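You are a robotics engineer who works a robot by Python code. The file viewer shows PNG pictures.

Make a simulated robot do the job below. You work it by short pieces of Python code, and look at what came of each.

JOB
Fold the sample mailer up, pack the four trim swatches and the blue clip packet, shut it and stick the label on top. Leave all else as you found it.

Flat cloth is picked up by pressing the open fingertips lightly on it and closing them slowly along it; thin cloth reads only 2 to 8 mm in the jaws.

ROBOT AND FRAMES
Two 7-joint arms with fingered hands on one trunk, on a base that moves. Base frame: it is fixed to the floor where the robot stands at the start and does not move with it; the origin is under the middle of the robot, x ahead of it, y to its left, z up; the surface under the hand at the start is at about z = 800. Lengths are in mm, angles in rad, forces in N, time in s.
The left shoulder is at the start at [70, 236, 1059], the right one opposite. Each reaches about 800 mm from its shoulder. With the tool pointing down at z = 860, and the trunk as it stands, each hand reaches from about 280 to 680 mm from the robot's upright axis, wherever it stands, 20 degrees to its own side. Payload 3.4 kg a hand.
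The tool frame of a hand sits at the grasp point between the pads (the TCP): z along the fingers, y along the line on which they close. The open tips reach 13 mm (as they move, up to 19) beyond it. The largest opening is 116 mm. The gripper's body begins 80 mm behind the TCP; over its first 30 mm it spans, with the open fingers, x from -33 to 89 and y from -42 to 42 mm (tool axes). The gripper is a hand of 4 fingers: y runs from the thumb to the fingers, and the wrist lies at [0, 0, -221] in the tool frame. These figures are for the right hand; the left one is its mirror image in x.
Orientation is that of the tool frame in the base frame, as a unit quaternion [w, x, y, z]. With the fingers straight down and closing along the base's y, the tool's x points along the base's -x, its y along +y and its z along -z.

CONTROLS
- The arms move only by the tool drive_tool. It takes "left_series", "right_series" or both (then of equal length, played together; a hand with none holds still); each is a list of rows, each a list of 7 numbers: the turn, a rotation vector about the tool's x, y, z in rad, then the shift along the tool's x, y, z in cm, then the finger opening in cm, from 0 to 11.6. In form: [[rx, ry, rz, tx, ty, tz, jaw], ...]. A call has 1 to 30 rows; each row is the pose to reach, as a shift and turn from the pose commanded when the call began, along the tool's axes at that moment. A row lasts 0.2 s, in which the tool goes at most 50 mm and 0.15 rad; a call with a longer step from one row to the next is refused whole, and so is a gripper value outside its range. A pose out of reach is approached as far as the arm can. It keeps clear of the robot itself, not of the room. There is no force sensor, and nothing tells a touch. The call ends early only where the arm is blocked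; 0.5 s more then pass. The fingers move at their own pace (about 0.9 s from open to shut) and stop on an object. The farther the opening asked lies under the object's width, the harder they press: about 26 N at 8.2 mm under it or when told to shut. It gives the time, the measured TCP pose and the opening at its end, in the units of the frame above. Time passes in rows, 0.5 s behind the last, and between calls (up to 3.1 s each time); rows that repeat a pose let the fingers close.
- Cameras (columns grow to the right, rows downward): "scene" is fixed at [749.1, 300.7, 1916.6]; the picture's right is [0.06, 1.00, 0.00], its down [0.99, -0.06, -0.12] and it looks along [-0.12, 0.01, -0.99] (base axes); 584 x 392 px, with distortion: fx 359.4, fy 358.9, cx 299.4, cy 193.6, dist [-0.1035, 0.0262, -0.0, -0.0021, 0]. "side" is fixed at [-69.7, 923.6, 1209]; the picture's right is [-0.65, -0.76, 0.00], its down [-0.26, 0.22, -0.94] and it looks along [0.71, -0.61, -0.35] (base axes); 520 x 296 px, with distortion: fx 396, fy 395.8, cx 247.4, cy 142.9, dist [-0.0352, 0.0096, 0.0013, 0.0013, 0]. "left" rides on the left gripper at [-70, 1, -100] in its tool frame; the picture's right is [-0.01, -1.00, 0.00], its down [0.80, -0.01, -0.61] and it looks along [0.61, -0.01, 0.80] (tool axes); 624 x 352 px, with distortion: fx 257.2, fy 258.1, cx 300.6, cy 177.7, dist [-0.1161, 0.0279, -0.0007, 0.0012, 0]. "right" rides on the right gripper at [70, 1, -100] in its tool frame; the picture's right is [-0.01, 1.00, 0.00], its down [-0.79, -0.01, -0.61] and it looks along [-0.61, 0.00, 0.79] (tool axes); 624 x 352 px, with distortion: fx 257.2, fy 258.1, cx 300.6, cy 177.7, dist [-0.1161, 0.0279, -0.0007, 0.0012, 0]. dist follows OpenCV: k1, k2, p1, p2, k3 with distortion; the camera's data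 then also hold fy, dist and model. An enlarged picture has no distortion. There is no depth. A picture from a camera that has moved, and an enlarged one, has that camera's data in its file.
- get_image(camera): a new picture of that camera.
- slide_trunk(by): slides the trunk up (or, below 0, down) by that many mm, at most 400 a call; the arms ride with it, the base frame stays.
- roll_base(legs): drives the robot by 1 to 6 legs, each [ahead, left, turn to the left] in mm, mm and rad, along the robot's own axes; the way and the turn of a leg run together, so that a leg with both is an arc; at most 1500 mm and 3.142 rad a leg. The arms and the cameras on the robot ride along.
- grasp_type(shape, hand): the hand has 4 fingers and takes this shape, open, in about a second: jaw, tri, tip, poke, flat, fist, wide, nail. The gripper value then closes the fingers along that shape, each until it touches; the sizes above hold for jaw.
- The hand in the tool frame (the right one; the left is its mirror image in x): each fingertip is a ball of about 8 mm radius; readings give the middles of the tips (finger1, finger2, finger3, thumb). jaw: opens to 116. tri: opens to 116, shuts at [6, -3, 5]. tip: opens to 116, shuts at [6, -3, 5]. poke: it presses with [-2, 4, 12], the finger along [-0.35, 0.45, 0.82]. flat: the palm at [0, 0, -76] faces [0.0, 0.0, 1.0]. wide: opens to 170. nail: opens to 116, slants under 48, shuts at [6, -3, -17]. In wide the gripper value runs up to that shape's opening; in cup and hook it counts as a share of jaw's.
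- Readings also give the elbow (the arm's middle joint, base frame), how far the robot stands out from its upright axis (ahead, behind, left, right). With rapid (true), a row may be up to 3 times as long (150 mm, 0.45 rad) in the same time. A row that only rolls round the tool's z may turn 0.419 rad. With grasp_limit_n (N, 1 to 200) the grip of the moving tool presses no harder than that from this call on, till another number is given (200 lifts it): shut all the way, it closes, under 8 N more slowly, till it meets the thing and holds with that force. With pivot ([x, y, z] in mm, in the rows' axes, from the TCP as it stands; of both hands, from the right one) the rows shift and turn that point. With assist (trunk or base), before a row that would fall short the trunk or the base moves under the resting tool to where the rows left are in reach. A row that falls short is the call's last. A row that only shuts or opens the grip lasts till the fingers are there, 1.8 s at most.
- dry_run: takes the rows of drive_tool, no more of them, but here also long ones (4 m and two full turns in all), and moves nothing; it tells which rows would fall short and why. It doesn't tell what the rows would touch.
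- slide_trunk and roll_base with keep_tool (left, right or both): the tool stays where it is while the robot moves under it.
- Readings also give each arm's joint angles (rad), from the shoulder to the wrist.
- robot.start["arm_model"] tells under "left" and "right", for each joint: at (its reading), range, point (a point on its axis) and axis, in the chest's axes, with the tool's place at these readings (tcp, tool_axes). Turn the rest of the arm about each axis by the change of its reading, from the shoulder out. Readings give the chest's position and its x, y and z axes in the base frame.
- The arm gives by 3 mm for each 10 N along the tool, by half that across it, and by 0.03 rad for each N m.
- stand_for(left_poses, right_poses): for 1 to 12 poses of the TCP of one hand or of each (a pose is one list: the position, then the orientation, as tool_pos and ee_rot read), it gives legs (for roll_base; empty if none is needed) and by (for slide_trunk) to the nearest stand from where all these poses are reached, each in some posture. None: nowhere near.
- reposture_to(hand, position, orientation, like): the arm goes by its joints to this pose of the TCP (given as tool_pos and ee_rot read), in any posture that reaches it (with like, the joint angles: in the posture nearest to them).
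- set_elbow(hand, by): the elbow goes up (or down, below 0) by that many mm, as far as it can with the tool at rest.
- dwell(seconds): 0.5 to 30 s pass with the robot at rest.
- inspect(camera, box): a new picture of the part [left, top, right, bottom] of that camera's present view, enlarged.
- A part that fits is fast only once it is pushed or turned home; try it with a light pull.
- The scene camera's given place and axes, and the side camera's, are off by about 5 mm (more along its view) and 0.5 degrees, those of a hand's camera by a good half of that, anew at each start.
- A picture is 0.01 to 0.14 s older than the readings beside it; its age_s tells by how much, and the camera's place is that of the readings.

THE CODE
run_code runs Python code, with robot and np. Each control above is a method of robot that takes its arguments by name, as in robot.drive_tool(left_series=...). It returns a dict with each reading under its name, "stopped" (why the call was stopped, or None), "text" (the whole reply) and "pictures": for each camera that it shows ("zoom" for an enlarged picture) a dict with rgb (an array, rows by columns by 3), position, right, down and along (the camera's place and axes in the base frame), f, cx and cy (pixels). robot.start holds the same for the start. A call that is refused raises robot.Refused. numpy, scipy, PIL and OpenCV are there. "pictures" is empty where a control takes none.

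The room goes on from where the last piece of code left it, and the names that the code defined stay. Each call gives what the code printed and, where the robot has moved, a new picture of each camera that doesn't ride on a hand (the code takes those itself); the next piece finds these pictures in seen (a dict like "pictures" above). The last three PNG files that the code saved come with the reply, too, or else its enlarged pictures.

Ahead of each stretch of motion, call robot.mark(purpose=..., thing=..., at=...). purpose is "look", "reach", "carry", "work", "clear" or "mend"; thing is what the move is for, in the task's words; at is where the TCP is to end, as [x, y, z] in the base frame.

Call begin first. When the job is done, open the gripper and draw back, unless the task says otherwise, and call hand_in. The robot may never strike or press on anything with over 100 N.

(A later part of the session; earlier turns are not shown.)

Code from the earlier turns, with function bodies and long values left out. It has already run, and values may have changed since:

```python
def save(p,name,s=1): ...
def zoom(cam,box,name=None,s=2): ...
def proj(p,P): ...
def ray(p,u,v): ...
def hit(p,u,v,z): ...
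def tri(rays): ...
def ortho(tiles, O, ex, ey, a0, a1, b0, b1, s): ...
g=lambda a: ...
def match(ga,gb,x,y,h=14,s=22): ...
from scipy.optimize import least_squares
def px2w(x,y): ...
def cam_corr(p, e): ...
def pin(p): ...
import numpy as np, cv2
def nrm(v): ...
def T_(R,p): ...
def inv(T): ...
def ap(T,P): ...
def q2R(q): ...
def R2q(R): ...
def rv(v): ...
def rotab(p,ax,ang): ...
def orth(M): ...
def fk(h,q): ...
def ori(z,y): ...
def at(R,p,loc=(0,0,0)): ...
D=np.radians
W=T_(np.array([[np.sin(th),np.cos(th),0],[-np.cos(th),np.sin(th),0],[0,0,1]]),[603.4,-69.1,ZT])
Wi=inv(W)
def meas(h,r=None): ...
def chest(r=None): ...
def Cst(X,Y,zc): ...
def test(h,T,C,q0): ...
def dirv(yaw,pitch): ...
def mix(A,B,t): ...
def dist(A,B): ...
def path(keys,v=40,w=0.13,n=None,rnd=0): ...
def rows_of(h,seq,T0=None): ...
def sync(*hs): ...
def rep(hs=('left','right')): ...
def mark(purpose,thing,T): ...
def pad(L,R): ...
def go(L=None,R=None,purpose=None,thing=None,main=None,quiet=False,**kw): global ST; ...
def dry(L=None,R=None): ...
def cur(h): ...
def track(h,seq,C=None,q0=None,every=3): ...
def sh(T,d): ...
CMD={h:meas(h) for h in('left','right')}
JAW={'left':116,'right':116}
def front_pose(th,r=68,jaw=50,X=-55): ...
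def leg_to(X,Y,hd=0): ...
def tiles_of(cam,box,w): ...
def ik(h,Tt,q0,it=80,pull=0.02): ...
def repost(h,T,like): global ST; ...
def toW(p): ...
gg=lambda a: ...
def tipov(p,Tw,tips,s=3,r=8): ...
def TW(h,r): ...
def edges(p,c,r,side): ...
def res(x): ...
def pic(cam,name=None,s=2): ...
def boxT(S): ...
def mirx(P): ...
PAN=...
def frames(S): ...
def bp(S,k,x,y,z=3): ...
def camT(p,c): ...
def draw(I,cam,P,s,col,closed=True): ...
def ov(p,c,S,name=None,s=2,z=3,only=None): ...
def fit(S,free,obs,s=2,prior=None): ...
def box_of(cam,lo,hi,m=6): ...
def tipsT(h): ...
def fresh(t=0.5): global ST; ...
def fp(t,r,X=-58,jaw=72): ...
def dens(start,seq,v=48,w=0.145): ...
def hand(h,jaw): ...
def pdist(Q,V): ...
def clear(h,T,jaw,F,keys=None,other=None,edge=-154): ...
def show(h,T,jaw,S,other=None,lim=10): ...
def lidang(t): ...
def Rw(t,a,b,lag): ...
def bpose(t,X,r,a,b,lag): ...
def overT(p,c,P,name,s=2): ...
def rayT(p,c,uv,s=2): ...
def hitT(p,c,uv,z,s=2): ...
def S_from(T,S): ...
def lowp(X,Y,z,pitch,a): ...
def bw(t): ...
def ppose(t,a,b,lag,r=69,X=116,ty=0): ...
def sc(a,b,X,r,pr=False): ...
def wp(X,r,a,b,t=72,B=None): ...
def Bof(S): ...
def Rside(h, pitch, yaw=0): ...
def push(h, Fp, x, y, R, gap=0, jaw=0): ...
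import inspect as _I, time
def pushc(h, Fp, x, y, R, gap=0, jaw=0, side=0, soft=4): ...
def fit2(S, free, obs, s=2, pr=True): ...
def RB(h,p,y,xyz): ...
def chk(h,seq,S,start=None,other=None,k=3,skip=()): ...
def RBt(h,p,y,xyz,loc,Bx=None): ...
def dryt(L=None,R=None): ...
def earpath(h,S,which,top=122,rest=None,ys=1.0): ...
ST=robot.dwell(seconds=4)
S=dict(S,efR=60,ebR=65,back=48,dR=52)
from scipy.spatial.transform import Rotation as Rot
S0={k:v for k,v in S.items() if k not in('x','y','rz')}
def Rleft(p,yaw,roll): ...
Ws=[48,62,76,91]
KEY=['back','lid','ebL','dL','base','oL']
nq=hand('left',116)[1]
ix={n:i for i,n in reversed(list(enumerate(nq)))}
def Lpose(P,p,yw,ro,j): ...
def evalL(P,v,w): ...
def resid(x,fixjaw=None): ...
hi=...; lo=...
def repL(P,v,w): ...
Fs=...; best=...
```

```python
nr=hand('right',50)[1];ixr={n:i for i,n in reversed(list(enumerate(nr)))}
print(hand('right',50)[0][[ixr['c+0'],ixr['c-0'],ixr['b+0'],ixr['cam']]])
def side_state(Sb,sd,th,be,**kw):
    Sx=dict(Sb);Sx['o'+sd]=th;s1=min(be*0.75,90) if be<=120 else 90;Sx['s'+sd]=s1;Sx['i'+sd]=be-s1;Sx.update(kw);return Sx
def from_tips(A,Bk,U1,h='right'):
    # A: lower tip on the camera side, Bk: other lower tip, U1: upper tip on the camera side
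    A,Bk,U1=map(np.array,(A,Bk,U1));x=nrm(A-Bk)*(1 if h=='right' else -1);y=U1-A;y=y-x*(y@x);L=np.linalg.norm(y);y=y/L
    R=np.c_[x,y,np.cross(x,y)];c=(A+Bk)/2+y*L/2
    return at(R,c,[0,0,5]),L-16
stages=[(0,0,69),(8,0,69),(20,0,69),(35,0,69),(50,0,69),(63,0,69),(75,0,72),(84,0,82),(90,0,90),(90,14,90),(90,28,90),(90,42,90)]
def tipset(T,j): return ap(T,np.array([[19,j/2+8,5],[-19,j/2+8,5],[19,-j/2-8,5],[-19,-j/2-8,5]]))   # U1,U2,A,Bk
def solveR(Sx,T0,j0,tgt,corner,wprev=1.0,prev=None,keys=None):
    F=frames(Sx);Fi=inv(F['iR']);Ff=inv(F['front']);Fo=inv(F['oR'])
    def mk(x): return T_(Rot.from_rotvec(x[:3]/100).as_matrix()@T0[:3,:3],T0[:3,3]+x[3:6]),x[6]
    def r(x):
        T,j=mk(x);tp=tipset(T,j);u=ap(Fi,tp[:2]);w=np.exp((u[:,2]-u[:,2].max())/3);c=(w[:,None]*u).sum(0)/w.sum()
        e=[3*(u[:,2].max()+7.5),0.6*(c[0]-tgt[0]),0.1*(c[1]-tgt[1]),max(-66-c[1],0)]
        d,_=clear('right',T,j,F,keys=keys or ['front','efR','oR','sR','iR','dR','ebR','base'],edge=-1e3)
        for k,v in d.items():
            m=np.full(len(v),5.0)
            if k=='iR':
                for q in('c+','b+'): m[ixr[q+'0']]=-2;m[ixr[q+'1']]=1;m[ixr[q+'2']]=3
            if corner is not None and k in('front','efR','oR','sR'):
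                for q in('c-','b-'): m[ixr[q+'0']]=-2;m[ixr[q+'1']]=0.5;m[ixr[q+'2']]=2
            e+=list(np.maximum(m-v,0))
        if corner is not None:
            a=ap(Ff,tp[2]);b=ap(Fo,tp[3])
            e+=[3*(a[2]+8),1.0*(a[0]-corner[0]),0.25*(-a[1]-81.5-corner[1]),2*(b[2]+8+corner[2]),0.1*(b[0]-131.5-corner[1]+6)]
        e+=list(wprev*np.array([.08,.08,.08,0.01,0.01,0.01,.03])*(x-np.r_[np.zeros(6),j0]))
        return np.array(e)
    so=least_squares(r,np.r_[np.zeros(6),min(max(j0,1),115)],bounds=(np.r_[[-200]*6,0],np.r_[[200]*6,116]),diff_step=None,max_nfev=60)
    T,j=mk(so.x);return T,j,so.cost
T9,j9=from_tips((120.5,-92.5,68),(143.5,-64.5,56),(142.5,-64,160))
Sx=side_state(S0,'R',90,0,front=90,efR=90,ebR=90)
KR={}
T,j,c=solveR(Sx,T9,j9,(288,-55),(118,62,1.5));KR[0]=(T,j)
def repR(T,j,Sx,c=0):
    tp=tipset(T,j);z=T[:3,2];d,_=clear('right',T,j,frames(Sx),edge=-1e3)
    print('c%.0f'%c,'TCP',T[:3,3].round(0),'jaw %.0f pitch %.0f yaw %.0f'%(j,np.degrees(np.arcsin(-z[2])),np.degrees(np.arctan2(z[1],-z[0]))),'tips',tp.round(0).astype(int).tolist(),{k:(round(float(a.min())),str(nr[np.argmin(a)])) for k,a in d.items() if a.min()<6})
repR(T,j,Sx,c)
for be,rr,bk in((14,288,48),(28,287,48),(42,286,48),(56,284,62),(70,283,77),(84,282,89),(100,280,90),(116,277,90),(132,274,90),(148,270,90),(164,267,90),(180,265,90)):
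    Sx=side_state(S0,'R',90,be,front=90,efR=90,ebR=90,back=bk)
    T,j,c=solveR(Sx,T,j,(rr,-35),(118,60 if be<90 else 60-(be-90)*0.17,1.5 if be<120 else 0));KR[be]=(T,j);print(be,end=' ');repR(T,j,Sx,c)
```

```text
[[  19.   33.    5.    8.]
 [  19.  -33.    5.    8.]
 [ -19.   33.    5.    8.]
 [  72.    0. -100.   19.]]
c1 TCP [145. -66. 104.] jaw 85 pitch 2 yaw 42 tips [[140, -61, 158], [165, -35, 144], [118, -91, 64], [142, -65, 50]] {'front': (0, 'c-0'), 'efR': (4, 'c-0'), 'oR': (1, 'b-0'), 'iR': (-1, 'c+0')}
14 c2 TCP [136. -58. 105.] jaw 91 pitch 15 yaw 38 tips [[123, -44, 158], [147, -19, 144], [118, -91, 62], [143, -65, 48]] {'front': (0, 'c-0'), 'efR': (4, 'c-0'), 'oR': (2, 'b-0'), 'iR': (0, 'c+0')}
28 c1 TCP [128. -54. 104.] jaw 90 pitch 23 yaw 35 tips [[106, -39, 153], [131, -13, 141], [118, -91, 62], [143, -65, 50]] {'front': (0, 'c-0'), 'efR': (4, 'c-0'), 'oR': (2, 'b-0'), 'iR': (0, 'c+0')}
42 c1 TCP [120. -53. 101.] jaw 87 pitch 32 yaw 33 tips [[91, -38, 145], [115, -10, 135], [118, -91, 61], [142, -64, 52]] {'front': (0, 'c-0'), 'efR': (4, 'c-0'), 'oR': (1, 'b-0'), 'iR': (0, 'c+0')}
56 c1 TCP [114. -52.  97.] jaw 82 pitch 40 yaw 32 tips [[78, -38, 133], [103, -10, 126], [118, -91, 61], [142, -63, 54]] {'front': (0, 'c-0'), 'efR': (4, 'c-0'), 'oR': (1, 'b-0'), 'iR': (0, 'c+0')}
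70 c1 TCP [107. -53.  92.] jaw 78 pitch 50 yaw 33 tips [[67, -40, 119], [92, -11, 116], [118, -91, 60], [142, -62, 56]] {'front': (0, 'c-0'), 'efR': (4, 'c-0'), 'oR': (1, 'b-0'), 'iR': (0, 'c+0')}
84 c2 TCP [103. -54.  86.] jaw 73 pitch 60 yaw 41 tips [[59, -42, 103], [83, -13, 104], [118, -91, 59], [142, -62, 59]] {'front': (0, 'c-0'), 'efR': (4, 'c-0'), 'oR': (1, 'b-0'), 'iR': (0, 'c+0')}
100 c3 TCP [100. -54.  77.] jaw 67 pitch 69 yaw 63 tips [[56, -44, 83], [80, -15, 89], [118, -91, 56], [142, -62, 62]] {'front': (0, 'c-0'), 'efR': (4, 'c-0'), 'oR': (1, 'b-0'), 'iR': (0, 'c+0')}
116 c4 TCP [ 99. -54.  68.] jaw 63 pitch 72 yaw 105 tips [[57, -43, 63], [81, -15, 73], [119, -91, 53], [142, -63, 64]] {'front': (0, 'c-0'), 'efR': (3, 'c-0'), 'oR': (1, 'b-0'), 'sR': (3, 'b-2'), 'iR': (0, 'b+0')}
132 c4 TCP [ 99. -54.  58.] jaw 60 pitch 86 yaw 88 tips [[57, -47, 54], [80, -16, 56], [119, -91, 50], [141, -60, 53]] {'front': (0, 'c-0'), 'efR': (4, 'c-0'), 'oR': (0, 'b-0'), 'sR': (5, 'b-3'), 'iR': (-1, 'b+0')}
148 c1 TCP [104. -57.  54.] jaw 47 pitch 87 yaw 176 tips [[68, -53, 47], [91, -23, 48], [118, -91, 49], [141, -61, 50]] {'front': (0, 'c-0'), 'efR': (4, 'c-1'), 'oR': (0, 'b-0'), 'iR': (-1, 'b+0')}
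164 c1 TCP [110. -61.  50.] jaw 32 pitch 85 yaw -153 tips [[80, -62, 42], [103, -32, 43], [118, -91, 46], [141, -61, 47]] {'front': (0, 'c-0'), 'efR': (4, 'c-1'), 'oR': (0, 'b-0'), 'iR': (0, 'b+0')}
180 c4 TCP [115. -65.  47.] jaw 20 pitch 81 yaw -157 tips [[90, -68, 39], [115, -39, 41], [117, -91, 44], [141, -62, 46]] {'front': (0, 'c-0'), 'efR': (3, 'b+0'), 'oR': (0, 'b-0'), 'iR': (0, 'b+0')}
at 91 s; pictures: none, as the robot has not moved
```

```python
def earang(th,wall):  # ear angle when pushed by the side wall (approx.)
    for ph in np.arange(60,91,1.0):
        s=77;n=s*np.sin(D(ph));X=127.5+s*np.cos(D(ph))+3;z=3+6.5*np.sin(D(wall))+n*np.cos(D(wall))
        if (X-131.5)*np.sin(D(th))-(z-3)*np.cos(D(th))<=0: return ph
    return 90
def stateR(th,be,fr,bk=48): return side_state(S0,'R',th,be,front=fr,back=bk,efR=earang(th,fr),ebR=max(65,earang(th,bk)))
KU={}
T,j=KR[0]
for th,fr,cx in((89,81,119),(86,72,120),(81,64,122)):
    Sx=stateR(th,0,fr);T,j,c=solveR(Sx,T,j,(288,-60),(cx,62,max(1.5,(88-th)*1.0)));KU[th]=(T,j);print(th,end=' ');repR(T,j,stateR(th,0,max(fr,69)),c)
def upose(th,R,j,y1,fx=289,gap=0):
    F=frames(side_state(S0,'R',th,0))['iR'];tp=np.array([[19,j/2+8,5],[-19,j/2+8,5]]);u=tp@R.T@F[:3,:3]
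    k=int(np.argmax(u[:,2])) if y1>-80 else 1
    off=np.array([fx,y1,-7.5-gap])-np.array([u[k,0],u[0,1],u[k,2]])
    return T_(R,ap(F,off)),j
Rr=lambda p,y,ro: Rside('right',p,y)@Rot.from_rotvec([0,0,D(ro)]).as_matrix()
print(Rr(10,0,10).round(2))
z=KU[81][0][:3,2];print(KU[81][0][:3,:3].round(2))
```

```text
89 c1 TCP [147. -74. 103.] jaw 89 pitch 4 yaw 43 tips [[143, -65, 158], [167, -40, 142], [119, -101, 62], [143, -76, 47]] {'front': (0, 'c-0'), 'efR': (3, 'c-0'), 'oR': (1, 'b-0'), 'iR': (-1, 'c+0')}
86 c2 TCP [152. -81. 100.] jaw 96 pitch 6 yaw 46 tips [[151, -66, 157], [177, -44, 139], [120, -110, 59], [146, -88, 41]] {'front': (0, 'c-0'), 'efR': (2, 'c-0'), 'oR': (3, 'b-0'), 'iR': (-1, 'c+0')}
81 c5 TCP [162. -89.  95.] jaw 106 pitch 13 yaw 59 tips [[165, -65, 155], [195, -52, 136], [123, -117, 53], [153, -104, 34]] {'front': (5, 'c-0'), 'iR': (-1, 'c+0')}
[[-0.03 -0.17 -0.98]
 [-0.98  0.17  0.  ]
 [ 0.17  0.97 -0.17]]
[[-0.79  0.34 -0.5 ]
 [-0.34  0.43  0.84]
 [ 0.5   0.84 -0.22]]
at 91 s; pictures: none, as the robot has not moved
```

```python
def upose(Sx,R,j,y1,fx=289,gap=0,k=None):
    F=frames(Sx)['iR'];tp=np.array([[19,j/2+8,5],[-19,j/2+8,5]]);u=tp@R.T@F[:3,:3]
    if k is None: k=int(np.argmax(u[:,2]))
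    off=np.array([fx,y1,-7.5-gap])-np.array([u[k,0],u[0,1],u[k,2]])
    return T_(R,ap(F,off)),j
RA=[]
for th,R,j,y1,fx,gap,k in((0,Rr(12,8,0),0,-103,298,4,1),(4,Rr(11,8,0),0,-103,295,0,1),(12,Rr(11,8,-3),0,-102,294,0,1),(23,Rr(11,8,-7),0,-96,293,0,1),(34,Rr(11,10,-8),4,-76,291,0,1),(46,Rr(11,14,-5),16,-62,290,0,None),(58,Rr(11,20,0),34,-58,289,0,None),(70,Rr(10,26,6),54,-58,289,0,None),(81,Rr(9,31,12),72,-61,289,0,None),(90,Rr(8,34,16),84,-64,288,0,None)):
    Sx=stateR(th,0,69);T,j=upose(Sx,R,j,y1,fx,gap,k);RA.append((T,j,Sx));print(th,end=' ');repR(T,j,Sx)
for be,dy,fr in((14,-24,69),(28,-24,69),(42,-20,72)):
    Sx=stateR(90,be,fr);T,j=KR[be];T=sh(T,[0,dy,0]);RA.append((T,j,Sx));print(be,end=' ');repR(T,j,Sx)
```

```text
0 c0 TCP [302. -85. -18.] jaw 0 pitch 12 yaw 8 tips [[293, -103, -11], [298, -65, -11], [296, -103, -27], [301, -66, -27]] {'iR': (-3, 'b+1'), 'table': (-59, 'c-5')}
4 c0 TCP [299. -85.  -3.] jaw 0 pitch 11 yaw 8 tips [[290, -103, 4], [295, -65, 4], [293, -103, -12], [298, -66, -12]] {'iR': (-7, 'b+1'), 'table': (-45, 'c-5')}
12 c0 TCP [296. -84.  19.] jaw 0 pitch 11 yaw 8 tips [[287, -102, 25], [292, -64, 26], [291, -102, 9], [295, -64, 11]] {'iR': (-7, 'b+1'), 'table': (-24, 'c-5')}
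23 c0 TCP [288. -77.  47.] jaw 0 pitch 11 yaw 8 tips [[279, -96, 52], [284, -59, 56], [283, -94, 36], [287, -57, 41]] {'iR': (-5, 'b+1'), 'table': (4, 'c-5')}
34 c0 TCP [273. -57.  72.] jaw 4 pitch 11 yaw 10 tips [[263, -76, 78], [269, -39, 83], [267, -74, 59], [273, -37, 64]] {'iR': (-3, 'b+1')}
46 c0 TCP [260. -44.  96.] jaw 16 pitch 11 yaw 14 tips [[248, -62, 109], [257, -25, 113], [255, -61, 78], [263, -24, 81]] {'iR': (0, 'c+0')}
58 c0 TCP [238. -43. 107.] jaw 34 pitch 11 yaw 20 tips [[223, -58, 130], [236, -22, 130], [232, -61, 81], [245, -26, 81]] {'iR': (-1, 'c+0')}
70 c0 TCP [211. -49. 111.] jaw 54 pitch 10 yaw 26 tips [[194, -58, 146], [211, -24, 143], [201, -70, 78], [219, -36, 74]] {'iR': (-1, 'c+0')}
81 c0 TCP [180. -59. 110.] jaw 72 pitch 9 yaw 31 tips [[165, -61, 156], [185, -30, 148], [167, -84, 71], [187, -52, 63]] {'iR': (-1, 'c+0')}
90 c0 TCP [153. -67. 106.] jaw 84 pitch 8 yaw 34 tips [[141, -64, 158], [162, -35, 148], [136, -94, 63], [158, -65, 52]] {'front': (3, 'c-0'), 'efR': (-1, 'c-0'), 'oR': (3, 'c-0'), 'iR': (0, 'c+0')}
14 c0 TCP [136. -82. 105.] jaw 91 pitch 15 yaw 38 tips [[123, -68, 158], [147, -43, 144], [118, -115, 62], [143, -89, 48]] {'front': (0, 'c-0'), 'efR': (4, 'c-0'), 'oR': (3, 'b-0'), 'iR': (0, 'c+0')}
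28 c0 TCP [128. -78. 104.] jaw 90 pitch 23 yaw 35 tips [[106, -63, 153], [131, -37, 141], [118, -115, 62], [143, -89, 50]] {'front': (0, 'c-0'), 'efR': (3, 'c-1'), 'oR': (3, 'b-0'), 'iR': (0, 'c+0')}
42 c0 TCP [120. -73. 101.] jaw 87 pitch 32 yaw 33 tips [[91, -58, 145], [115, -30, 135], [118, -111, 61], [142, -84, 52]] {'front': (0, 'c-0'), 'efR': (3, 'c-1'), 'oR': (2, 'b-0'), 'iR': (0, 'c+0')}
at 91 s; pictures: none, as the robot has not moved
```

```python
def UA(U1,A,yaw,h='right'):
    m=1 if h=='right' else -1
    U1,A=np.array(U1,float),np.array(A,float);y=U1-A;L=np.linalg.norm(y);y/=L
    hz=np.array([-m*np.cos(D(yaw)),np.sin(D(yaw)),0]);z=nrm(hz-np.array([0,0,1.])*(hz@y)/y[2]);R=np.c_[np.cross(y,z),y,z]
    return at(R,(U1+A)/2,[19*m,0,5]),L-16
RA=[]
for th,R,j,y1,fx,gap,k in((0,Rr(12,8,0),0,-103,297,5,1),(3,Rr(11,8,0),0,-103,293,1,1),(12,Rr(11,8,-3),0,-102,291,1,1),(23,Rr(11,8,-7),0,-96,290,1,1),(34,Rr(11,10,-8),4,-76,290,0,1),(46,Rr(11,14,-4),16,-62,289,0,None),(58,Rr(11,20,4),34,-59,289,0,None),(70,Rr(10,26,12),54,-60,288,0,None)):
    Sx=stateR(th,0,69);T,j=upose(Sx,R,j,y1,fx,gap,k);RA.append((T,j,Sx))
for th,be,fr,U1,A,yw in((81,0,69,(165,-63,155),(166,-98,70),31),(90,0,69,(141.5,-65,157),(146,-111,66),33),(90,7,69,(132,-66,157.5),(133,-119,63),35),(90,14,69,(123,-66,157),(120,-120,62),36),(90,28,69,(106,-62,152),(118,-117,61),35),(90,42,78,(91,-51,143.5),(118,-105,61),33)):
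    T,j=UA(U1,A,yw);Sx=stateR(th,be,fr);RA.append((T,j,Sx));print(th,be,end=' ');repR(T,j,Sx)
Sx=stateR(90,44,90);T,j=UA((89.5,-39,142),(118,-92,61),33);RA.append((T,j,Sx));repR(T,j,Sx)
B=Bof(S)
for T,j,Sx in RA[:6]:
    d,_=clear('right',B@T,j,frames(S));print('table',d['table'].min().round(0),end='; ')
# left: pinch across the flat left lid flap
def flap_pinch(w,lid=1.7,X=-134,h=178,inpl=16,yawo=8,back=0):
    F=frames(dict(S0,back=w,lid=lid))['lid'];a=D(inpl);b=D(yawo)
    zl=np.array([np.cos(a)*np.cos(b),np.sin(a)*np.cos(b),-np.sin(b)]);yl=np.array([0,0,-1.]);yl=nrm(yl-zl*(yl@zl))
    Rl=np.c_[np.cross(yl,zl),yl,zl]
    return F@at(Rl,np.array([X,81.5+h,1.5])-zl*back,[0,0,5])
for w in(48,70,90):
    T=flap_pinch(w);print('\n',w,(B@T)[:3,3].round(0),'wrist',ap(B@T,[0,0,-221]).round(0),'cam',ap(B@T,[-72,0,-100]).round(0),end=' ');show('left',B@T,30,dict(S,back=w),lim=10)
print()
for T,j,Sx in RA[::2]+[(KR[b][0],0,0) for b in(70,100,132,180)]: print(ap(B@T,[0,0,-221]).round(0),end=' ')
print(chest().round(2));print(Cst(0,-419,390).round(2))
```

```text
81 0 c0 TCP [180. -68. 108.] jaw 76 pitch 13 yaw 31 tips [[165, -63, 155], [186, -34, 143], [166, -98, 70], [187, -69, 58]] {'iR': (0, 'c+0')}
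90 0 c0 TCP [159. -77. 107.] jaw 86 pitch 18 yaw 33 tips [[142, -65, 157], [164, -37, 144], [146, -111, 66], [169, -83, 53]] {'iR': (0, 'c+0')}
90 7 c0 TCP [148. -82. 105.] jaw 92 pitch 18 yaw 35 tips [[132, -66, 158], [156, -40, 143], [133, -119, 63], [157, -93, 49]] {'front': (4, 'c-0'), 'efR': (5, 'c-0'), 'iR': (0, 'c+0')}
90 14 c0 TCP [137. -83. 103.] jaw 93 pitch 17 yaw 36 tips [[123, -66, 157], [147, -41, 142], [120, -120, 62], [144, -95, 47]] {'front': (5, 'c-0'), 'iR': (-1, 'c+0')}
90 28 c0 TCP [128. -79. 102.] jaw 91 pitch 24 yaw 35 tips [[106, -62, 152], [131, -36, 140], [118, -117, 61], [143, -91, 49]] {'front': (2, 'c-0'), 'efR': (5, 'c-1'), 'oR': (5, 'b-0'), 'iR': (-1, 'c+0')}
90 42 c0 TCP [120. -67. 100.] jaw 86 pitch 32 yaw 33 tips [[91, -51, 144], [116, -24, 134], [118, -105, 61], [143, -78, 51]] {'front': (1, 'c-0'), 'efR': (5, 'c-1'), 'oR': (2, 'b-0'), 'iR': (-1, 'c+0')}
c0 TCP [120. -54. 100.] jaw 85 pitch 33 yaw 33 tips [[90, -39, 142], [114, -12, 133], [118, -92, 61], [143, -65, 52]] {'front': (1, 'c-0'), 'efR': (5, 'c-0'), 'oR': (2, 'b-0'), 'iR': (-1, 'c+0')}
table 15.0; table 14.0; table 15.0; table 17.0; table 32.0; table 52.0; 
 48 [-133.  142.  135.] wrist [-350.  109.  109.] cam [-245.  174.  176.] 
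 70 [-141.   85.  169.] wrist [-356.   65.  121.] cam [-255.  100.  213.] 
 90 [-150.   25.  178.] wrist [-362.   24.  117.] cam [-266.   25.  220.] 
[ 472. -256.   27.] [ 466. -253.   59.] [ 446. -232.  113.] [ 399. -251.  148.] [ 315. -299.  156.] [ 267. -316.  174.] [ 241. -304.  194.] [ 229. -262.  220.] [ 184. -232.  261.] [  95. -213.  284.] [  66. -156.  279.] [  53. -134.  266.] [[  -0.     -1.      0.     -2.43]
 [   1.     -0.     -0.   -421.49]
 [   0.      0.      1.    391.6 ]
 [   0.      0.      0.      1.  ]]
[[   0.    -1.     0.     0. ]
 [   1.     0.     0.  -419. ]
 [   0.     0.     1.  -411.5]
 [   0.     0.     0.     1. ]]
at 91 s; pictures: none, as the robot has not moved
```

```python
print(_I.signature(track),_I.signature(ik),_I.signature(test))
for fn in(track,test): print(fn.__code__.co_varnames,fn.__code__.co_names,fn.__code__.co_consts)
print([k for k in ST.keys()])
pc0=pic('scene');print('card',[hitT(pc0,'scene',uv,z,1).round(0) for uv,z in(((317,195),0),((440,158),0),((333,250),0),((459,214),0),((337,240),250))])
```

```text
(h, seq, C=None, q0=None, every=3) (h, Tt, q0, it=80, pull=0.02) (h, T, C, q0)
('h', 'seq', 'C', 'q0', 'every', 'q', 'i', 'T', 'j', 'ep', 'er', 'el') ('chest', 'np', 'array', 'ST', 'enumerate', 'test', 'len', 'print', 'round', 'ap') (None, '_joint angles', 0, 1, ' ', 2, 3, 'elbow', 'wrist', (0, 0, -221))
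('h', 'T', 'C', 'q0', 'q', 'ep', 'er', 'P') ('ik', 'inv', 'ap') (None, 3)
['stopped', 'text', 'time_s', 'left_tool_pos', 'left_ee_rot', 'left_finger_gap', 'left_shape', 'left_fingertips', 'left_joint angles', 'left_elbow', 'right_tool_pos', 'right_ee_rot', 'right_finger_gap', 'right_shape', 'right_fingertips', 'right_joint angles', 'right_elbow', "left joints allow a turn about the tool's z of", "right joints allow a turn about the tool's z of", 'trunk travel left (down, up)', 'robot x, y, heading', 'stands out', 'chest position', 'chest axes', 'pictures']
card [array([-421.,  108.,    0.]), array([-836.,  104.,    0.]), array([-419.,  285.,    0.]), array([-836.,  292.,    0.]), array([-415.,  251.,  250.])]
at 91 s; pictures: none, as the robot has not moved
```

```python
RNG={h:np.array(robot.start['arm_model'][h]['range']) for h in('left','right')}
def Cs(X,Y,hd,z=391.6): return T_(Rot.from_rotvec([0,0,D(90+hd)]).as_matrix(),[X,Y,z])
def trk(h,seq,C,q0):
    q=np.array(q0,float);mx=0;mg=9;jm=0;dq=0;ds=[]
    shp=ap(C,[67,236 if h=='left' else -236,0])
    for T in seq:
        r=test(h,T,C,q);dq=max(dq,np.abs(r[0]-q).max());q=r[0];mx=max(mx,r[1]+100*r[2]);m=np.minimum(q-RNG[h][:,0],RNG[h][:,1]-q)
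        if m.min()<mg: mg=m.min();jm=int(np.argmin(m))+1
        ds.append(np.linalg.norm(ap(T,[0,0,-221])-shp))
    return q,'err %.1f margin %.2f(j%d) dq %.2f dist %.0f-%.0f q %s'%(mx,mg,jm,dq,min(ds),max(ds),q.round(2))
qL=np.array(ST['left_joint angles']);qR=np.array(ST['right_joint angles'])
Rseq=[cur('right')[0]]+[B@T for T,_,_ in RA]+[B@KR[b][0] for b in(56,70,84,100,116,132,148,164,180)]
flip=T_(Rot.from_rotvec([0,0,np.pi]).as_matrix(),[0,0,0])
def Lseq(fl):
    kw=dict(inpl=2) if fl else dict(inpl=16)
    f=(lambda T:B@T@flip) if fl else (lambda T:B@T)
    k=[cur('left'),(sh(cur('left')[0],[-30,0,80]),76),(f(flap_pinch(48,X=-185,yawo=35,**kw)),116),(f(flap_pinch(48,**kw)),30),(f(flap_pinch(70,**kw)),0),(f(flap_pinch(90,**kw)),0)]
    return [T for T,_ in dens(k[0],k[1:])]
for X,Y,hd,z in((-2,-421,0,391.6),(-15,-430,-15,391.6),(-30,-430,-25,391.6),(-30,-450,-25,410),(-60,-440,-30,400)):
    C=Cs(X,Y,hd,z);print(X,Y,hd,z)
    st=[Cs(-2+(X+2)*t,-421+(Y+421)*t,hd*t,391.6+(z-391.6)*t) for t in np.linspace(0,1,8)]
    qa,qb=qL,qR
    for c in st: qa=test('left',cur('left')[0],c,qa)[0];qb=test('right',cur('right')[0],c,qb)[0]
    print('  R',trk('right',[T for T,_ in dens((Rseq[0],0),[(T,0) for T in Rseq[1:]])],C,qb)[1])
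    for fl in(0,1): print('  L',fl,trk('left',Lseq(fl),C,qa)[1])
```

```text
-2 -421 0 391.6
  R err 82.2 margin 0.00(j1) dq 0.38 dist 185-447 q [-0.12  0.29 -0.53  2.27 -2.86  2.01  3.  ]
  L 0 err 0.0 margin 0.34(j6) dq 0.22 dist 338-554 q [ 0.18  0.32  0.04  1.37  2.16 -1.66  0.04]
  L 1 err 0.0 margin 0.02(j7) dq 0.35 dist 323-566 q [ 0.19  0.33  0.1   1.52  1.94 -1.67 -2.99]
-15 -430 -15 391.6
  R err 5.4 margin 0.00(j4) dq 0.38 dist 230-470 q [ 1.3   0.29 -1.76  1.98  1.29 -1.58  0.75]
  L 0 err 0.0 margin 0.22(j4) dq 0.19 dist 291-516 q [-0.1   0.33  0.39  1.57  2.2  -1.67  0.06]
  L 1 err 0.0 margin 0.05(j7) dq 0.61 dist 274-526 q [-0.09  0.32  0.47  1.71  1.97 -1.7  -2.96]
-30 -430 -25 391.6
  R err 0.0 margin 0.09(j4) dq 0.48 dist 259-496 q [ 1.4   0.13 -1.83  1.86  1.37 -1.51  0.61]
  L 0 err 103.1 margin 0.00(j5) dq 0.69 dist 259-491 q [ 2.56  2.57 -2.57  1.79  2.54 -1.46 -0.06]
  L 1 err 85.5 margin 0.00(j3) dq 0.60 dist 240-499 q [ 2.69  2.57 -2.57  1.85  2.27 -1.44 -3.  ]
-30 -450 -25 410
  R err 0.0 margin 0.20(j4) dq 0.39 dist 286-518 q [ 1.35  0.1  -1.83  1.74  1.34 -1.49  0.54]
  L 0 err 0.0 margin 0.00(j5) dq 0.76 dist 281-517 q [-0.2   0.3   0.59  1.54  2.21 -1.71  0.01]
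  L 1 err 121.6 margin 0.00(j3) dq 0.65 dist 264-525 q [ 2.74  2.57 -2.57  1.77  2.23 -1.48 -3.  ]
-60 -440 -30 400
  R err 0.0 margin 0.11(j3) dq 0.58 dist 291-534 q [ 1.5   0.07 -1.93  1.77  1.45 -1.39  0.48]
  L 0 err 96.9 margin 0.00(j5) dq 0.74 dist 266-488 q [ 2.5   2.57 -2.57  1.8   2.58 -1.4  -0.14]
  L 1 err 79.0 margin 0.00(j3) dq 0.73 dist 242-495 q [ 2.61  2.57 -2.53  1.88  2.27 -1.37 -3.  ]
at 91 s; pictures: none, as the robot has not moved
```

```python
def Lseq():
    f=lambda T:B@T;T0=cur('left')[0];Tc=f(flap_pinch(48,X=-185,yawo=35))
    k=[cur('left'),(sh(mix(T0,Tc,0.12),[0,0,35]),76),(sh(mix(T0,Tc,0.6),[-40,0,35]),100),(Tc,116),(f(flap_pinch(48)),30),(f(flap_pinch(70)),0),(f(flap_pinch(90)),0)]
    return [T for T,_ in dens(k[0],k[1:])]
for X,Y,hd,z in((-15,-450,-15,391.6),(-20,-450,-20,391.6),(-10,-465,-15,391.6),(-10,-460,-20,391.6),(0,-450,-22,391.6)):
    C=Cs(X,Y,hd,z);print(X,Y,hd,z)
    st=[Cs(-2+(X+2)*t,-421+(Y+421)*t,hd*t,391.6+(z-391.6)*t) for t in np.linspace(0,1,8)]
    qa,qb=qL,qR
    for c in st: qa=test('left',cur('left')[0],c,qa)[0];qb=test('right',cur('right')[0],c,qb)[0]
    print('  R',trk('right',[T for T,_ in dens((Rseq[0],0),[(T,0) for T in Rseq[1:]])],C,qb)[1])
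    print('  L',trk('left',Lseq(),C,qa)[1])
def pq(T):
    Tb=W@T;return [float(v) for v in Tb[:3,3]]+[float(v) for v in R2q(Tb[:3,:3])]
print(np.round(pq(meas('left')),3),ST['left_tool_pos'],ST['left_ee_rot'])
r=robot.stand_for(left_poses=[pq(T) for T in(cur('left')[0],B@flap_pinch(48),B@flap_pinch(90))],right_poses=[pq(Rseq[i]) for i in(0,6,9,10,12,13,14,15,17,20)])
print(r['text'][:600]);print(ST['robot x, y, heading'],ST['stands out'])
```

```text
-15 -450 -15 391.6
  R err 0.0 margin 0.03(j4) dq 0.38 dist 242-477 q [ 1.33  0.27 -1.76  1.91  1.32 -1.56  0.69]
  L err 0.0 margin 0.33(j6) dq 0.17 dist 354-532 q [-0.02  0.35  0.37  1.48  2.19 -1.68  0.06]
-20 -450 -20 391.6
  R err 0.0 margin 0.08(j4) dq 0.51 dist 257-489 q [ 1.37  0.18 -1.8   1.84  1.36 -1.53  0.63]
  L err 0.0 margin 0.05(j5) dq 0.32 dist 337-519 q [-0.12  0.33  0.49  1.54  2.2  -1.68  0.07]
-10 -465 -15 391.6
  R err 0.0 margin 0.07(j4) dq 0.53 dist 252-481 q [ 1.35  0.24 -1.76  1.84  1.35 -1.55  0.66]
  L err 0.0 margin 0.31(j6) dq 0.19 dist 363-546 q [ 0.04  0.36  0.36  1.41  2.18 -1.69  0.05]
-10 -460 -20 391.6
  R err 0.0 margin 0.11(j4) dq 0.77 dist 263-489 q [ 1.37  0.13 -1.79  1.77  1.38 -1.52  0.61]
  L err 0.0 margin 0.07(j5) dq 0.26 dist 340-530 q [-0.08  0.36  0.5   1.48  2.21 -1.71  0.06]
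0 -450 -22 391.6
  R err 55.7 margin 0.00(j5) dq 0.95 dist 262-484 q [ 0.37 -0.05 -0.96  1.72 -2.86  2.01  3.  ]
  L err 0.0 margin 0.00(j5) dq 0.64 dist 320-521 q [-0.16  0.35  0.58  1.52  2.24 -1.74  0.07]
[527.4   -43.4   815.5     0.001   0.997   0.08   -0.005] [527.4, -43.4, 815.5] [0.001, 0.997, 0.08, -0.005]
legs: [[75.0, 150.0, 0.0]]
by: -400.0
[190.1, -160.1, 0.222] [395.0, 263.0, 393.0, 548.0]
at 91 s; pictures: scene, side
```

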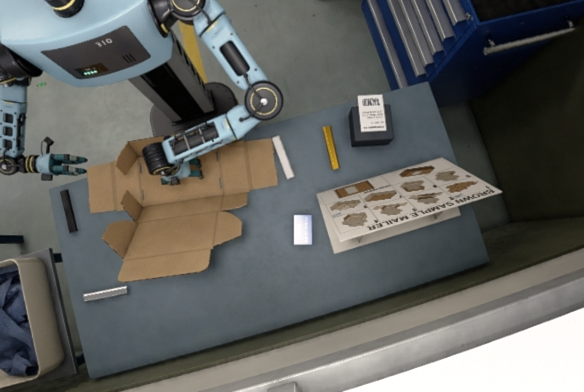

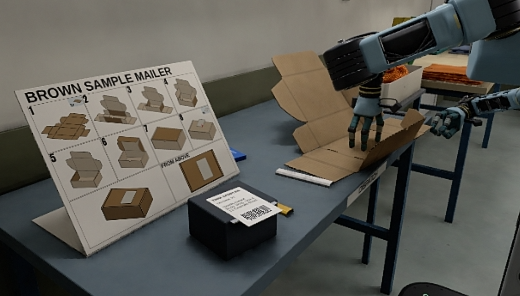

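```python
def okstand(C,Lp=(),Rp=()):
    M=chest()@inv(C);kw={}
    if len(Lp): kw['left_poses']=[pq(M@T) for T in Lp]
    if len(Rp): kw['right_poses']=[pq(M@T) for T in Rp]
    return robot.stand_for(**kw)['text'].replace('\n',' ')[:80]
Lp=[cur('left')[0],B@flap_pinch(48,X=-185,yawo=35),B@flap_pinch(48),B@flap_pinch(90)];Rp=[Rseq[i] for i in(0,6,9,10,12,13,14,15,16,17,20)]
for st in((-15,-450,-15,391.6),(-20,-450,-20,391.6),(-20,-470,-17,391.6),(-30,-480,-18,400)):
    C=Cs(*st);print(st,'L',okstand(C,Lp=Lp),'R',okstand(C,Rp=Rp))
```

```text
(-15, -450, -15, 391.6) L legs: [] by: -200.0 R legs: [] by: 0.0
(-20, -450, -20, 391.6) L legs: [] by: -100.0 R legs: [[75.0, -75.0, 0.0]] by: 0.0
(-20, -470, -17, 391.6) L legs: [[75.0, 75.0, 0.0]] by: 0.0 R legs: [[75.0, -75.0, 0.0]] by: 0.0
(-30, -480, -18, 400) L legs: [[75.0, 75.0, 0.0]] by: 0.0 R legs: [[75.0, -75.0, 0.0]] by: 0.0
at 91 s; pictures: scene, side
```

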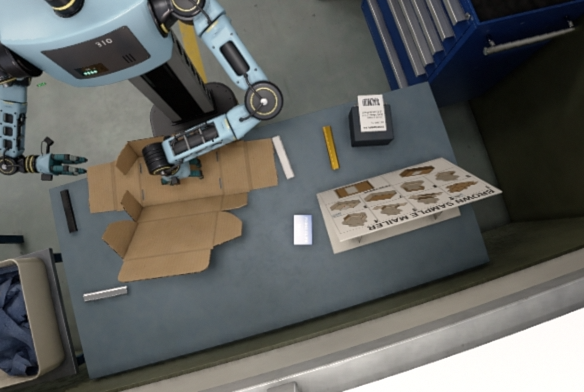

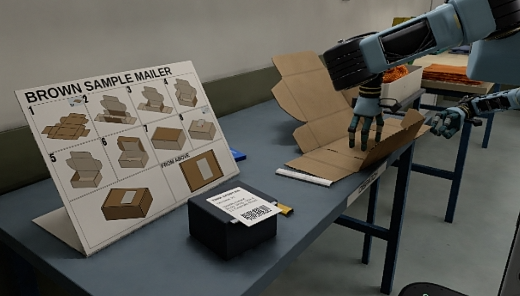

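```python
def emul(h,seq,st):
    C1=Cs(*st);C0=chest();T0=CMD[h]
    pre=[(C0@inv(mix(C0,C1,t))@T0,JAW[h]) for t in(0.5,1)]
    M=C0@inv(C1);s2=pre+[(M@T,j) for T,j in seq]
    t=robot.dry_run(**{h+'_series':rows_of(h,s2)})['text']
    return ' | '.join(l for l in t.split('\n') if 'fingertips' not in l)[:420]
Rq=[(T,50) for T in Rseq[1:]];Lq=[(T,50) for T in Lseq()]
print(len(Rq),len(Lq))
for st in((-15,-450,-15,391.6),(-20,-450,-20,391.6),(-20,-440,-18,391.6)):
    print(st);print(' R',emul('right',Rq,st));print(' L',emul('left',Lq[::-1][::2][::-1],st))
```

```text
24 32
(-15, -450, -15, 391.6)
 R right hand would fall short: row 23, 24, 25, 26 (row 23: the arm would meet the other arm; short by 6.0 mm and 0.157 rad; the last pose is in reach with the trunk moved by -200.0 mm; with assist the robot looks for a place from which the rows are in reach)
 L every row is in reach
(-20, -450, -20, 391.6)
 R right hand would fall short: row 21, 22, 23, 24, 25, 26 (row 21: joint 5, 7 at its end (1 is at the shoulder); short by 7.0 mm and 0.175 rad; the last pose is in reach with the trunk moved by -250.0 mm; with assist the robot looks for a place from which the rows are in reach)
 L left hand would fall short: row 14, 15, 16 (row 14: joint 6 at its end (1 is at the shoulder); short by 9.0 mm and 2.199 rad; another posture of the arm reaches the last pose; with assist the robot looks for a place from which the rows are in reach)
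(-20, -440, -18, 391.6)
 R right hand would fall short: row 23, 24, 25, 26 (row 23: the arm would meet the other arm; short by 3.0 mm and 0.07 rad; the last pose is in reach with the trunk moved by -200.0 mm; with assist the robot looks for a place from which the rows are in reach)
 L left hand would fall short: row 14 (row 14: joint 6 at its end (1 is at the shoulder); short by 9.0 mm and 2.077 rad; another posture of the arm reaches the last pose; with assist the robot looks for a place from which the rows are in reach)
at 91 s; pictures: scene, side
```

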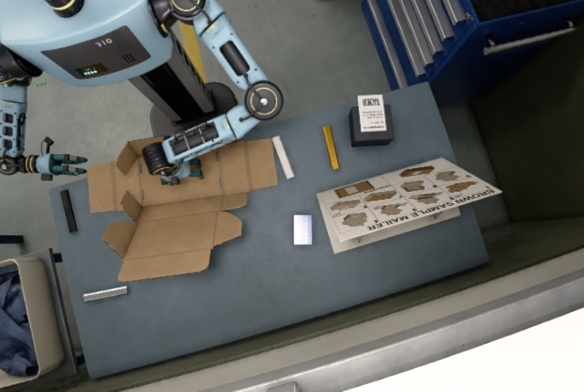

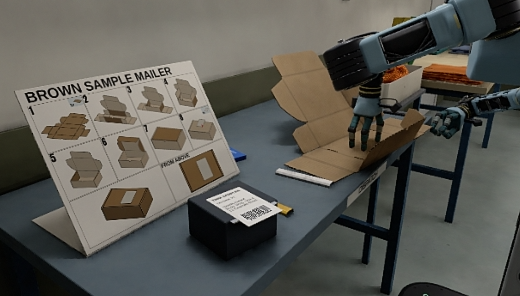

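```python
print(leg_to(-15,-450,-15),leg_to(-15,-450,0),leg_to(-15,-450,D(-15)));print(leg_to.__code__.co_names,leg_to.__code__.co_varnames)
print(Wi@np.array([190.1,-160.1,0,1]))
```

```text
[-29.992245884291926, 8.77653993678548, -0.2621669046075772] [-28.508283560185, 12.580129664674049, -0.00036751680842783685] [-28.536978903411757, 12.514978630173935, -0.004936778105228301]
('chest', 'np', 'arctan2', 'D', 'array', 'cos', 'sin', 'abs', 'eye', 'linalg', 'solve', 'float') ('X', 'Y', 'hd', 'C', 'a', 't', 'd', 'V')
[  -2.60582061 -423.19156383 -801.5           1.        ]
at 91 s; pictures: none, as the robot has not moved
```

```python
mark('reach','right side wall of the sample mailer',CMD['right'])
cL=CMD['left'].copy();cR=CMD['right'].copy()
ST=robot.roll_base(legs=[leg_to(-15,-450,-15)],keep_tool='both');print(ST['stopped'],ST['text'][:300]);rep()
print(chest().round(2));print(CMD['left'][:3,3].round(1),meas('left')[:3,3].round(1))
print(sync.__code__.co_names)
pa=zoom('scene',[60,110,310,278]);ov(pa,'scene',S,'a.png',2)
```

```text
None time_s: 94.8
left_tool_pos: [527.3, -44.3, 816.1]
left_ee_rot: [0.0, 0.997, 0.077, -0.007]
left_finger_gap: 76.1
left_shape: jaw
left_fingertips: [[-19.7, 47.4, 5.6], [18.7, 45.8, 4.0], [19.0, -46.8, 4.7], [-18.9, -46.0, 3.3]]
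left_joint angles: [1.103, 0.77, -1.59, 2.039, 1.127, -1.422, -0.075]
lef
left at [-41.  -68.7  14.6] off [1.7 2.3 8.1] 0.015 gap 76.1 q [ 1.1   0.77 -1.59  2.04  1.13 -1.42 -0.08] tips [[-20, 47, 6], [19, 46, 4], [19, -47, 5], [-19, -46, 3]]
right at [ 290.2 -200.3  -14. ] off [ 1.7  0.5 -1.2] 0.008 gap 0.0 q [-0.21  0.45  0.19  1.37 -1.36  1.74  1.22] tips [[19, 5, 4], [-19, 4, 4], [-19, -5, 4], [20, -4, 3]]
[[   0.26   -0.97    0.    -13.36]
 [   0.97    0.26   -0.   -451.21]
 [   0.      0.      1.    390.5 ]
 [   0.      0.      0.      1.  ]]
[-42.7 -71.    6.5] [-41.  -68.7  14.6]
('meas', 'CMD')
at 95 s; pictures: scene, side, a.png
```

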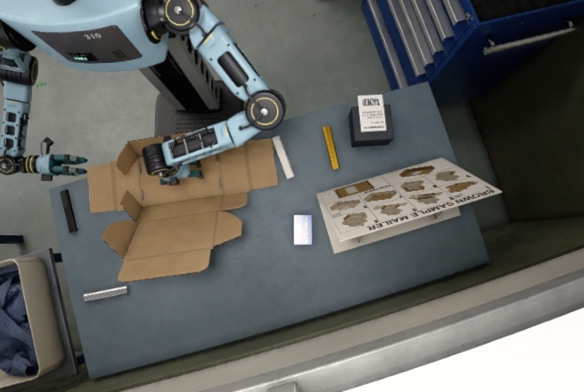

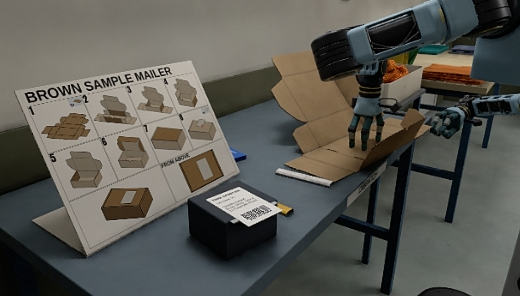

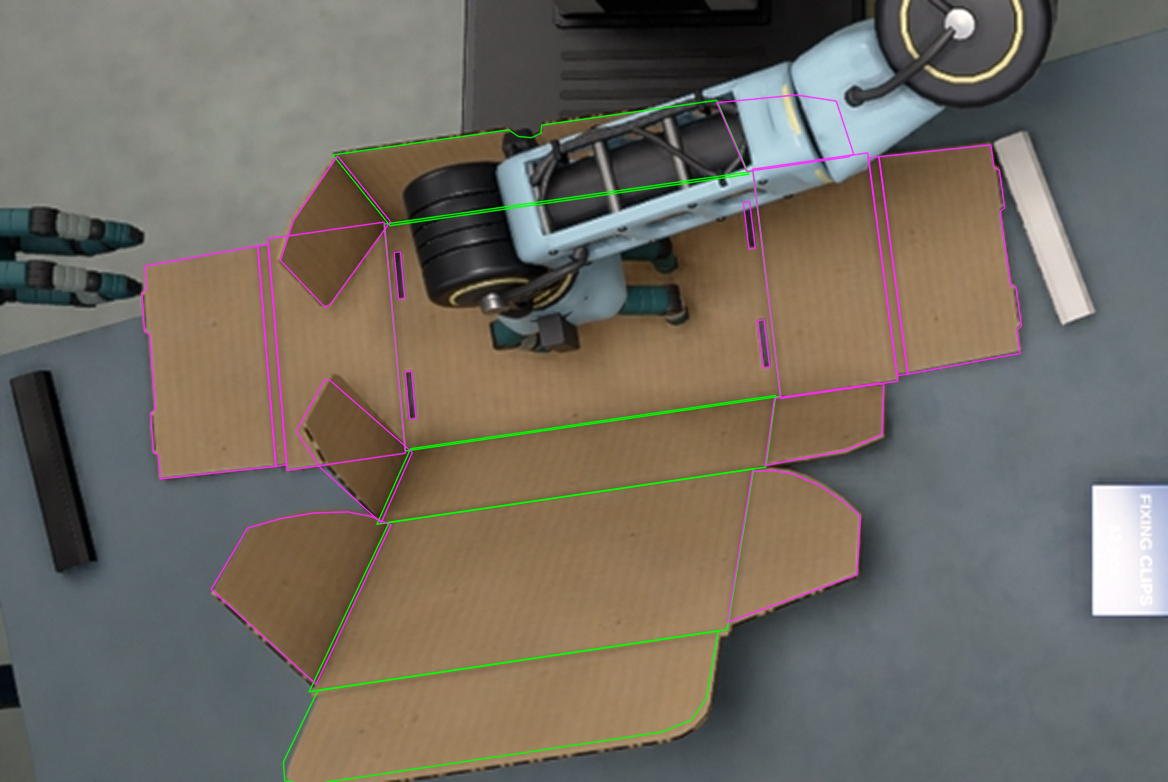

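```python
z0=[[0,0,0,0,0,0,7.6]];t=robot.dry_run(left_series=z0,right_series=[[0,0,0,0,0,0,0]])['text']
import re
for h in('left','right'):
    l=[x for x in t.split('\n') if x.startswith(h+' fingertips')][0];P=np.array(eval(l[l.index('[['):]));print(h,ap(Wi,P).mean(0).round(1),ap(CMD[h],[0,0,4.4]).round(1))
K=[(B@T,j) for T,j,_ in RA]
R1=path([cur('right')]+K[:9],v=20,w=0.1)
print(len(R1),dryt(R=R1+path(K[8:],v=25,w=0.12)))
for (T,j,Sx) in RA[8:]: 
    d,_=clear('right',B@T,j,frames(dict(Sx,x=S['x'],y=S['y'],rz=S['rz'])),other=('left',CMD['left'],76));print({k:round(float(v.min())) for k,v in d.items() if k not in PAN and k!='table'},end=' ')
```

```text
left [-40.7 -67.3   8.5] [-42.7 -71.    2.1]
right [ 286.6 -198.7  -14.5] [ 284.4 -199.6  -13.7]
14 every row is in reach
{'other': 137} {'other': 127} {'other': 119} {'other': 112} {'other': 96} {'other': 76} {'other': 71}
at 95 s; pictures: scene, side
```

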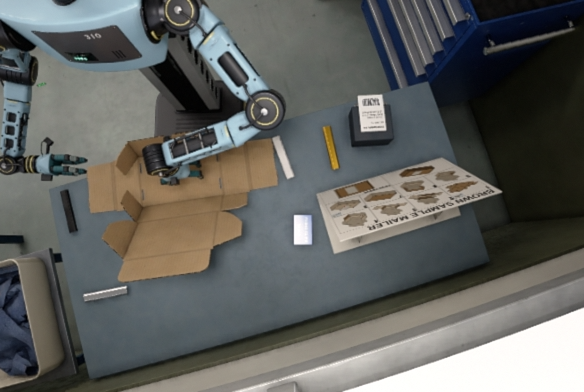

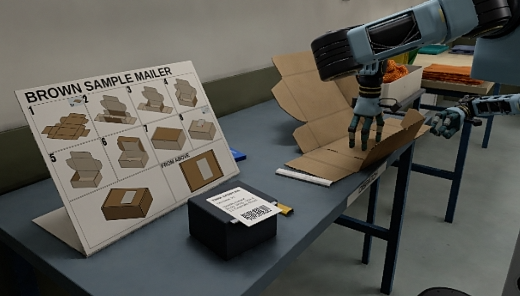

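```python
def anchor(*hs,rot=False):
    kw={h+'_series':[[0,0,0,0,0,0,JAW[h]/10]] for h in hs};t=robot.dry_run(**kw)['text']
    for h in hs:
        l=[x for x in t.split('\n') if x.startswith(h+' fingertips')][0];P=ap(Wi,np.array(eval(l[l.index('[['):])))
        T=CMD[h].copy()
        if rot: T[:3,:3]=meas(h)[:3,:3]
        dlt=P.mean(0)-ap(T,np.mean(ST[h+'_fingertips'],0));T[:3,3]+=dlt;CMD[h]=T;print(h,'anchored by',dlt.round(1))
anchor('left','right')
R1=path([cur('right')]+K[:9],v=20,w=0.1)
go(L=[(sh(CMD['left'],[0,0,-6]),76)],R=R1,purpose='work',thing='right side wall of the sample mailer',main='right')
Sx=dict(RA[8][2],x=S['x'],y=S['y'],rz=S['rz'])
pa=zoom('scene',[60,110,310,278]);ov(pa,'scene',Sx,'a.png',2)
pb=zoom('side',[280,30,500,190]);ov(pb,'side',Sx,'b.png',2)
pc=pic('right');ov(pc,'right',Sx,'c.png',2)
```

```text
left anchored by [1.8 3.9 6.4]
right anchored by [ 1.5  1.2 -0.9]
t 99.1 rows 14
left at [-41.  -67.7  14.9] off [-0.2 -0.6  8. ] 0.007 gap 75.1 q [ 1.1   0.77 -1.59  2.05  1.11 -1.43 -0.07] tips [[-19, 46, 5], [18, 44, 6], [19, -46, 5], [-19, -46, 3]]
right at [ 145.4 -164.   109. ] off [-1.  -0.3  1.4] 0.011 gap 77.7 q [-0.67  0.14  0.11  2.31 -1.66  1.17  2.07] tips [[19, 52, 4], [-19, 45, 5], [-19, -46, 5], [19, -46, 5]]
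at 100 s; pictures: scene, side, a.png, b.png, c.png
```

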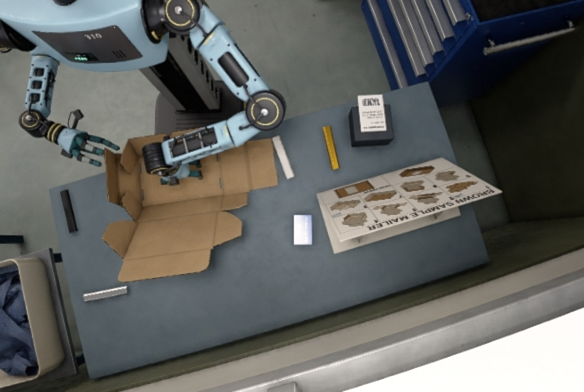

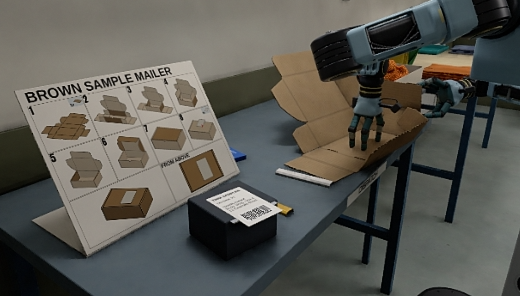

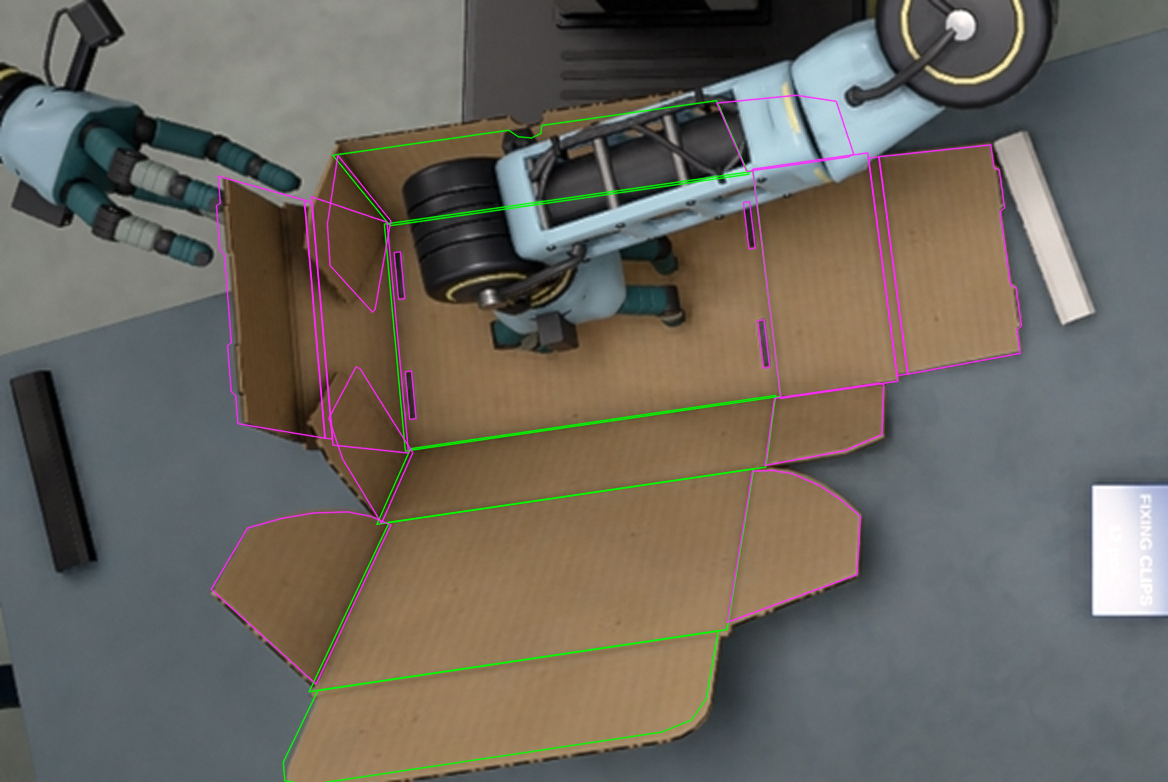

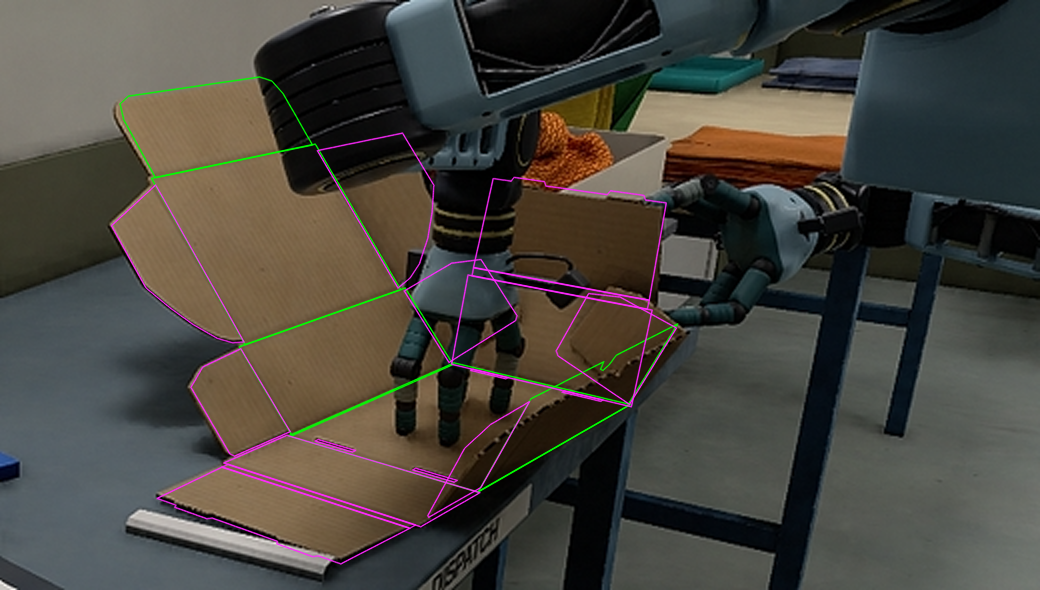

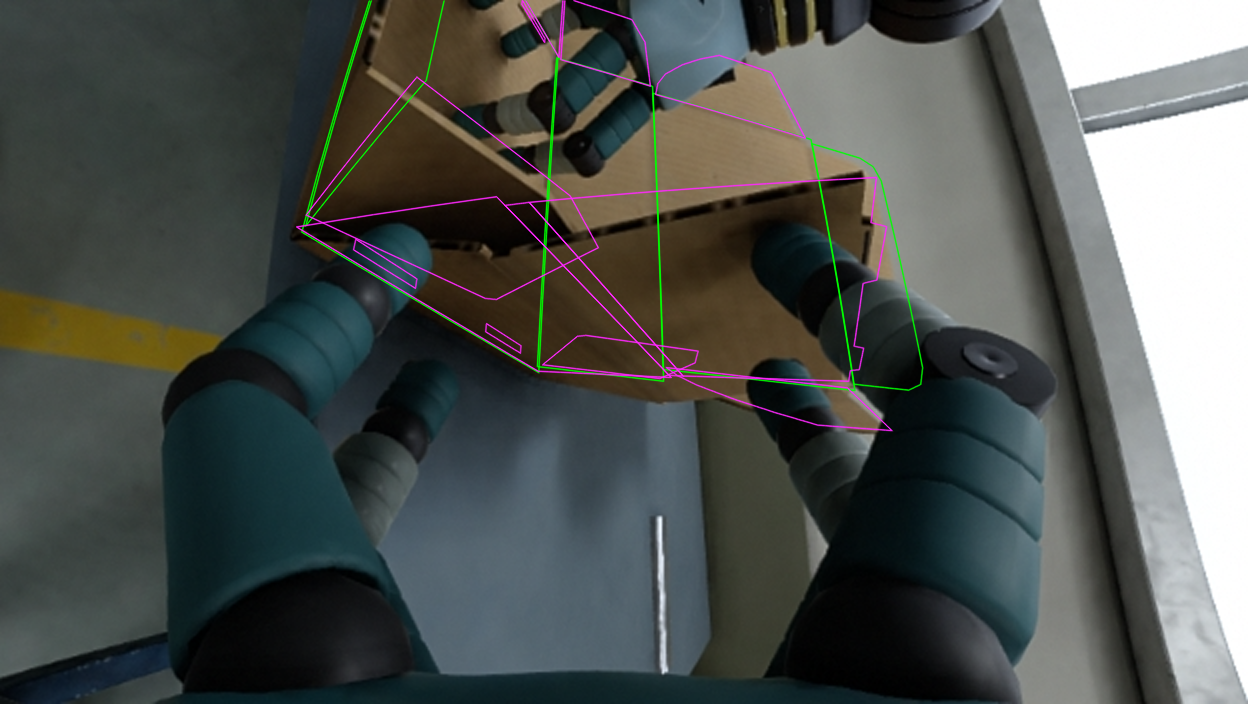

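```python
pa=zoom('scene',[95,132,175,232],'a.png',2)
pb=zoom('side',[370,75,440,145],'b.png',2)
pd=pic('left','c.png',2)
print(pa['rgb'].shape,pb['rgb'].shape)
```

```text
(391, 584, 3) (295, 520, 3)
at 100 s; pictures: a.png, b.png, c.png
```

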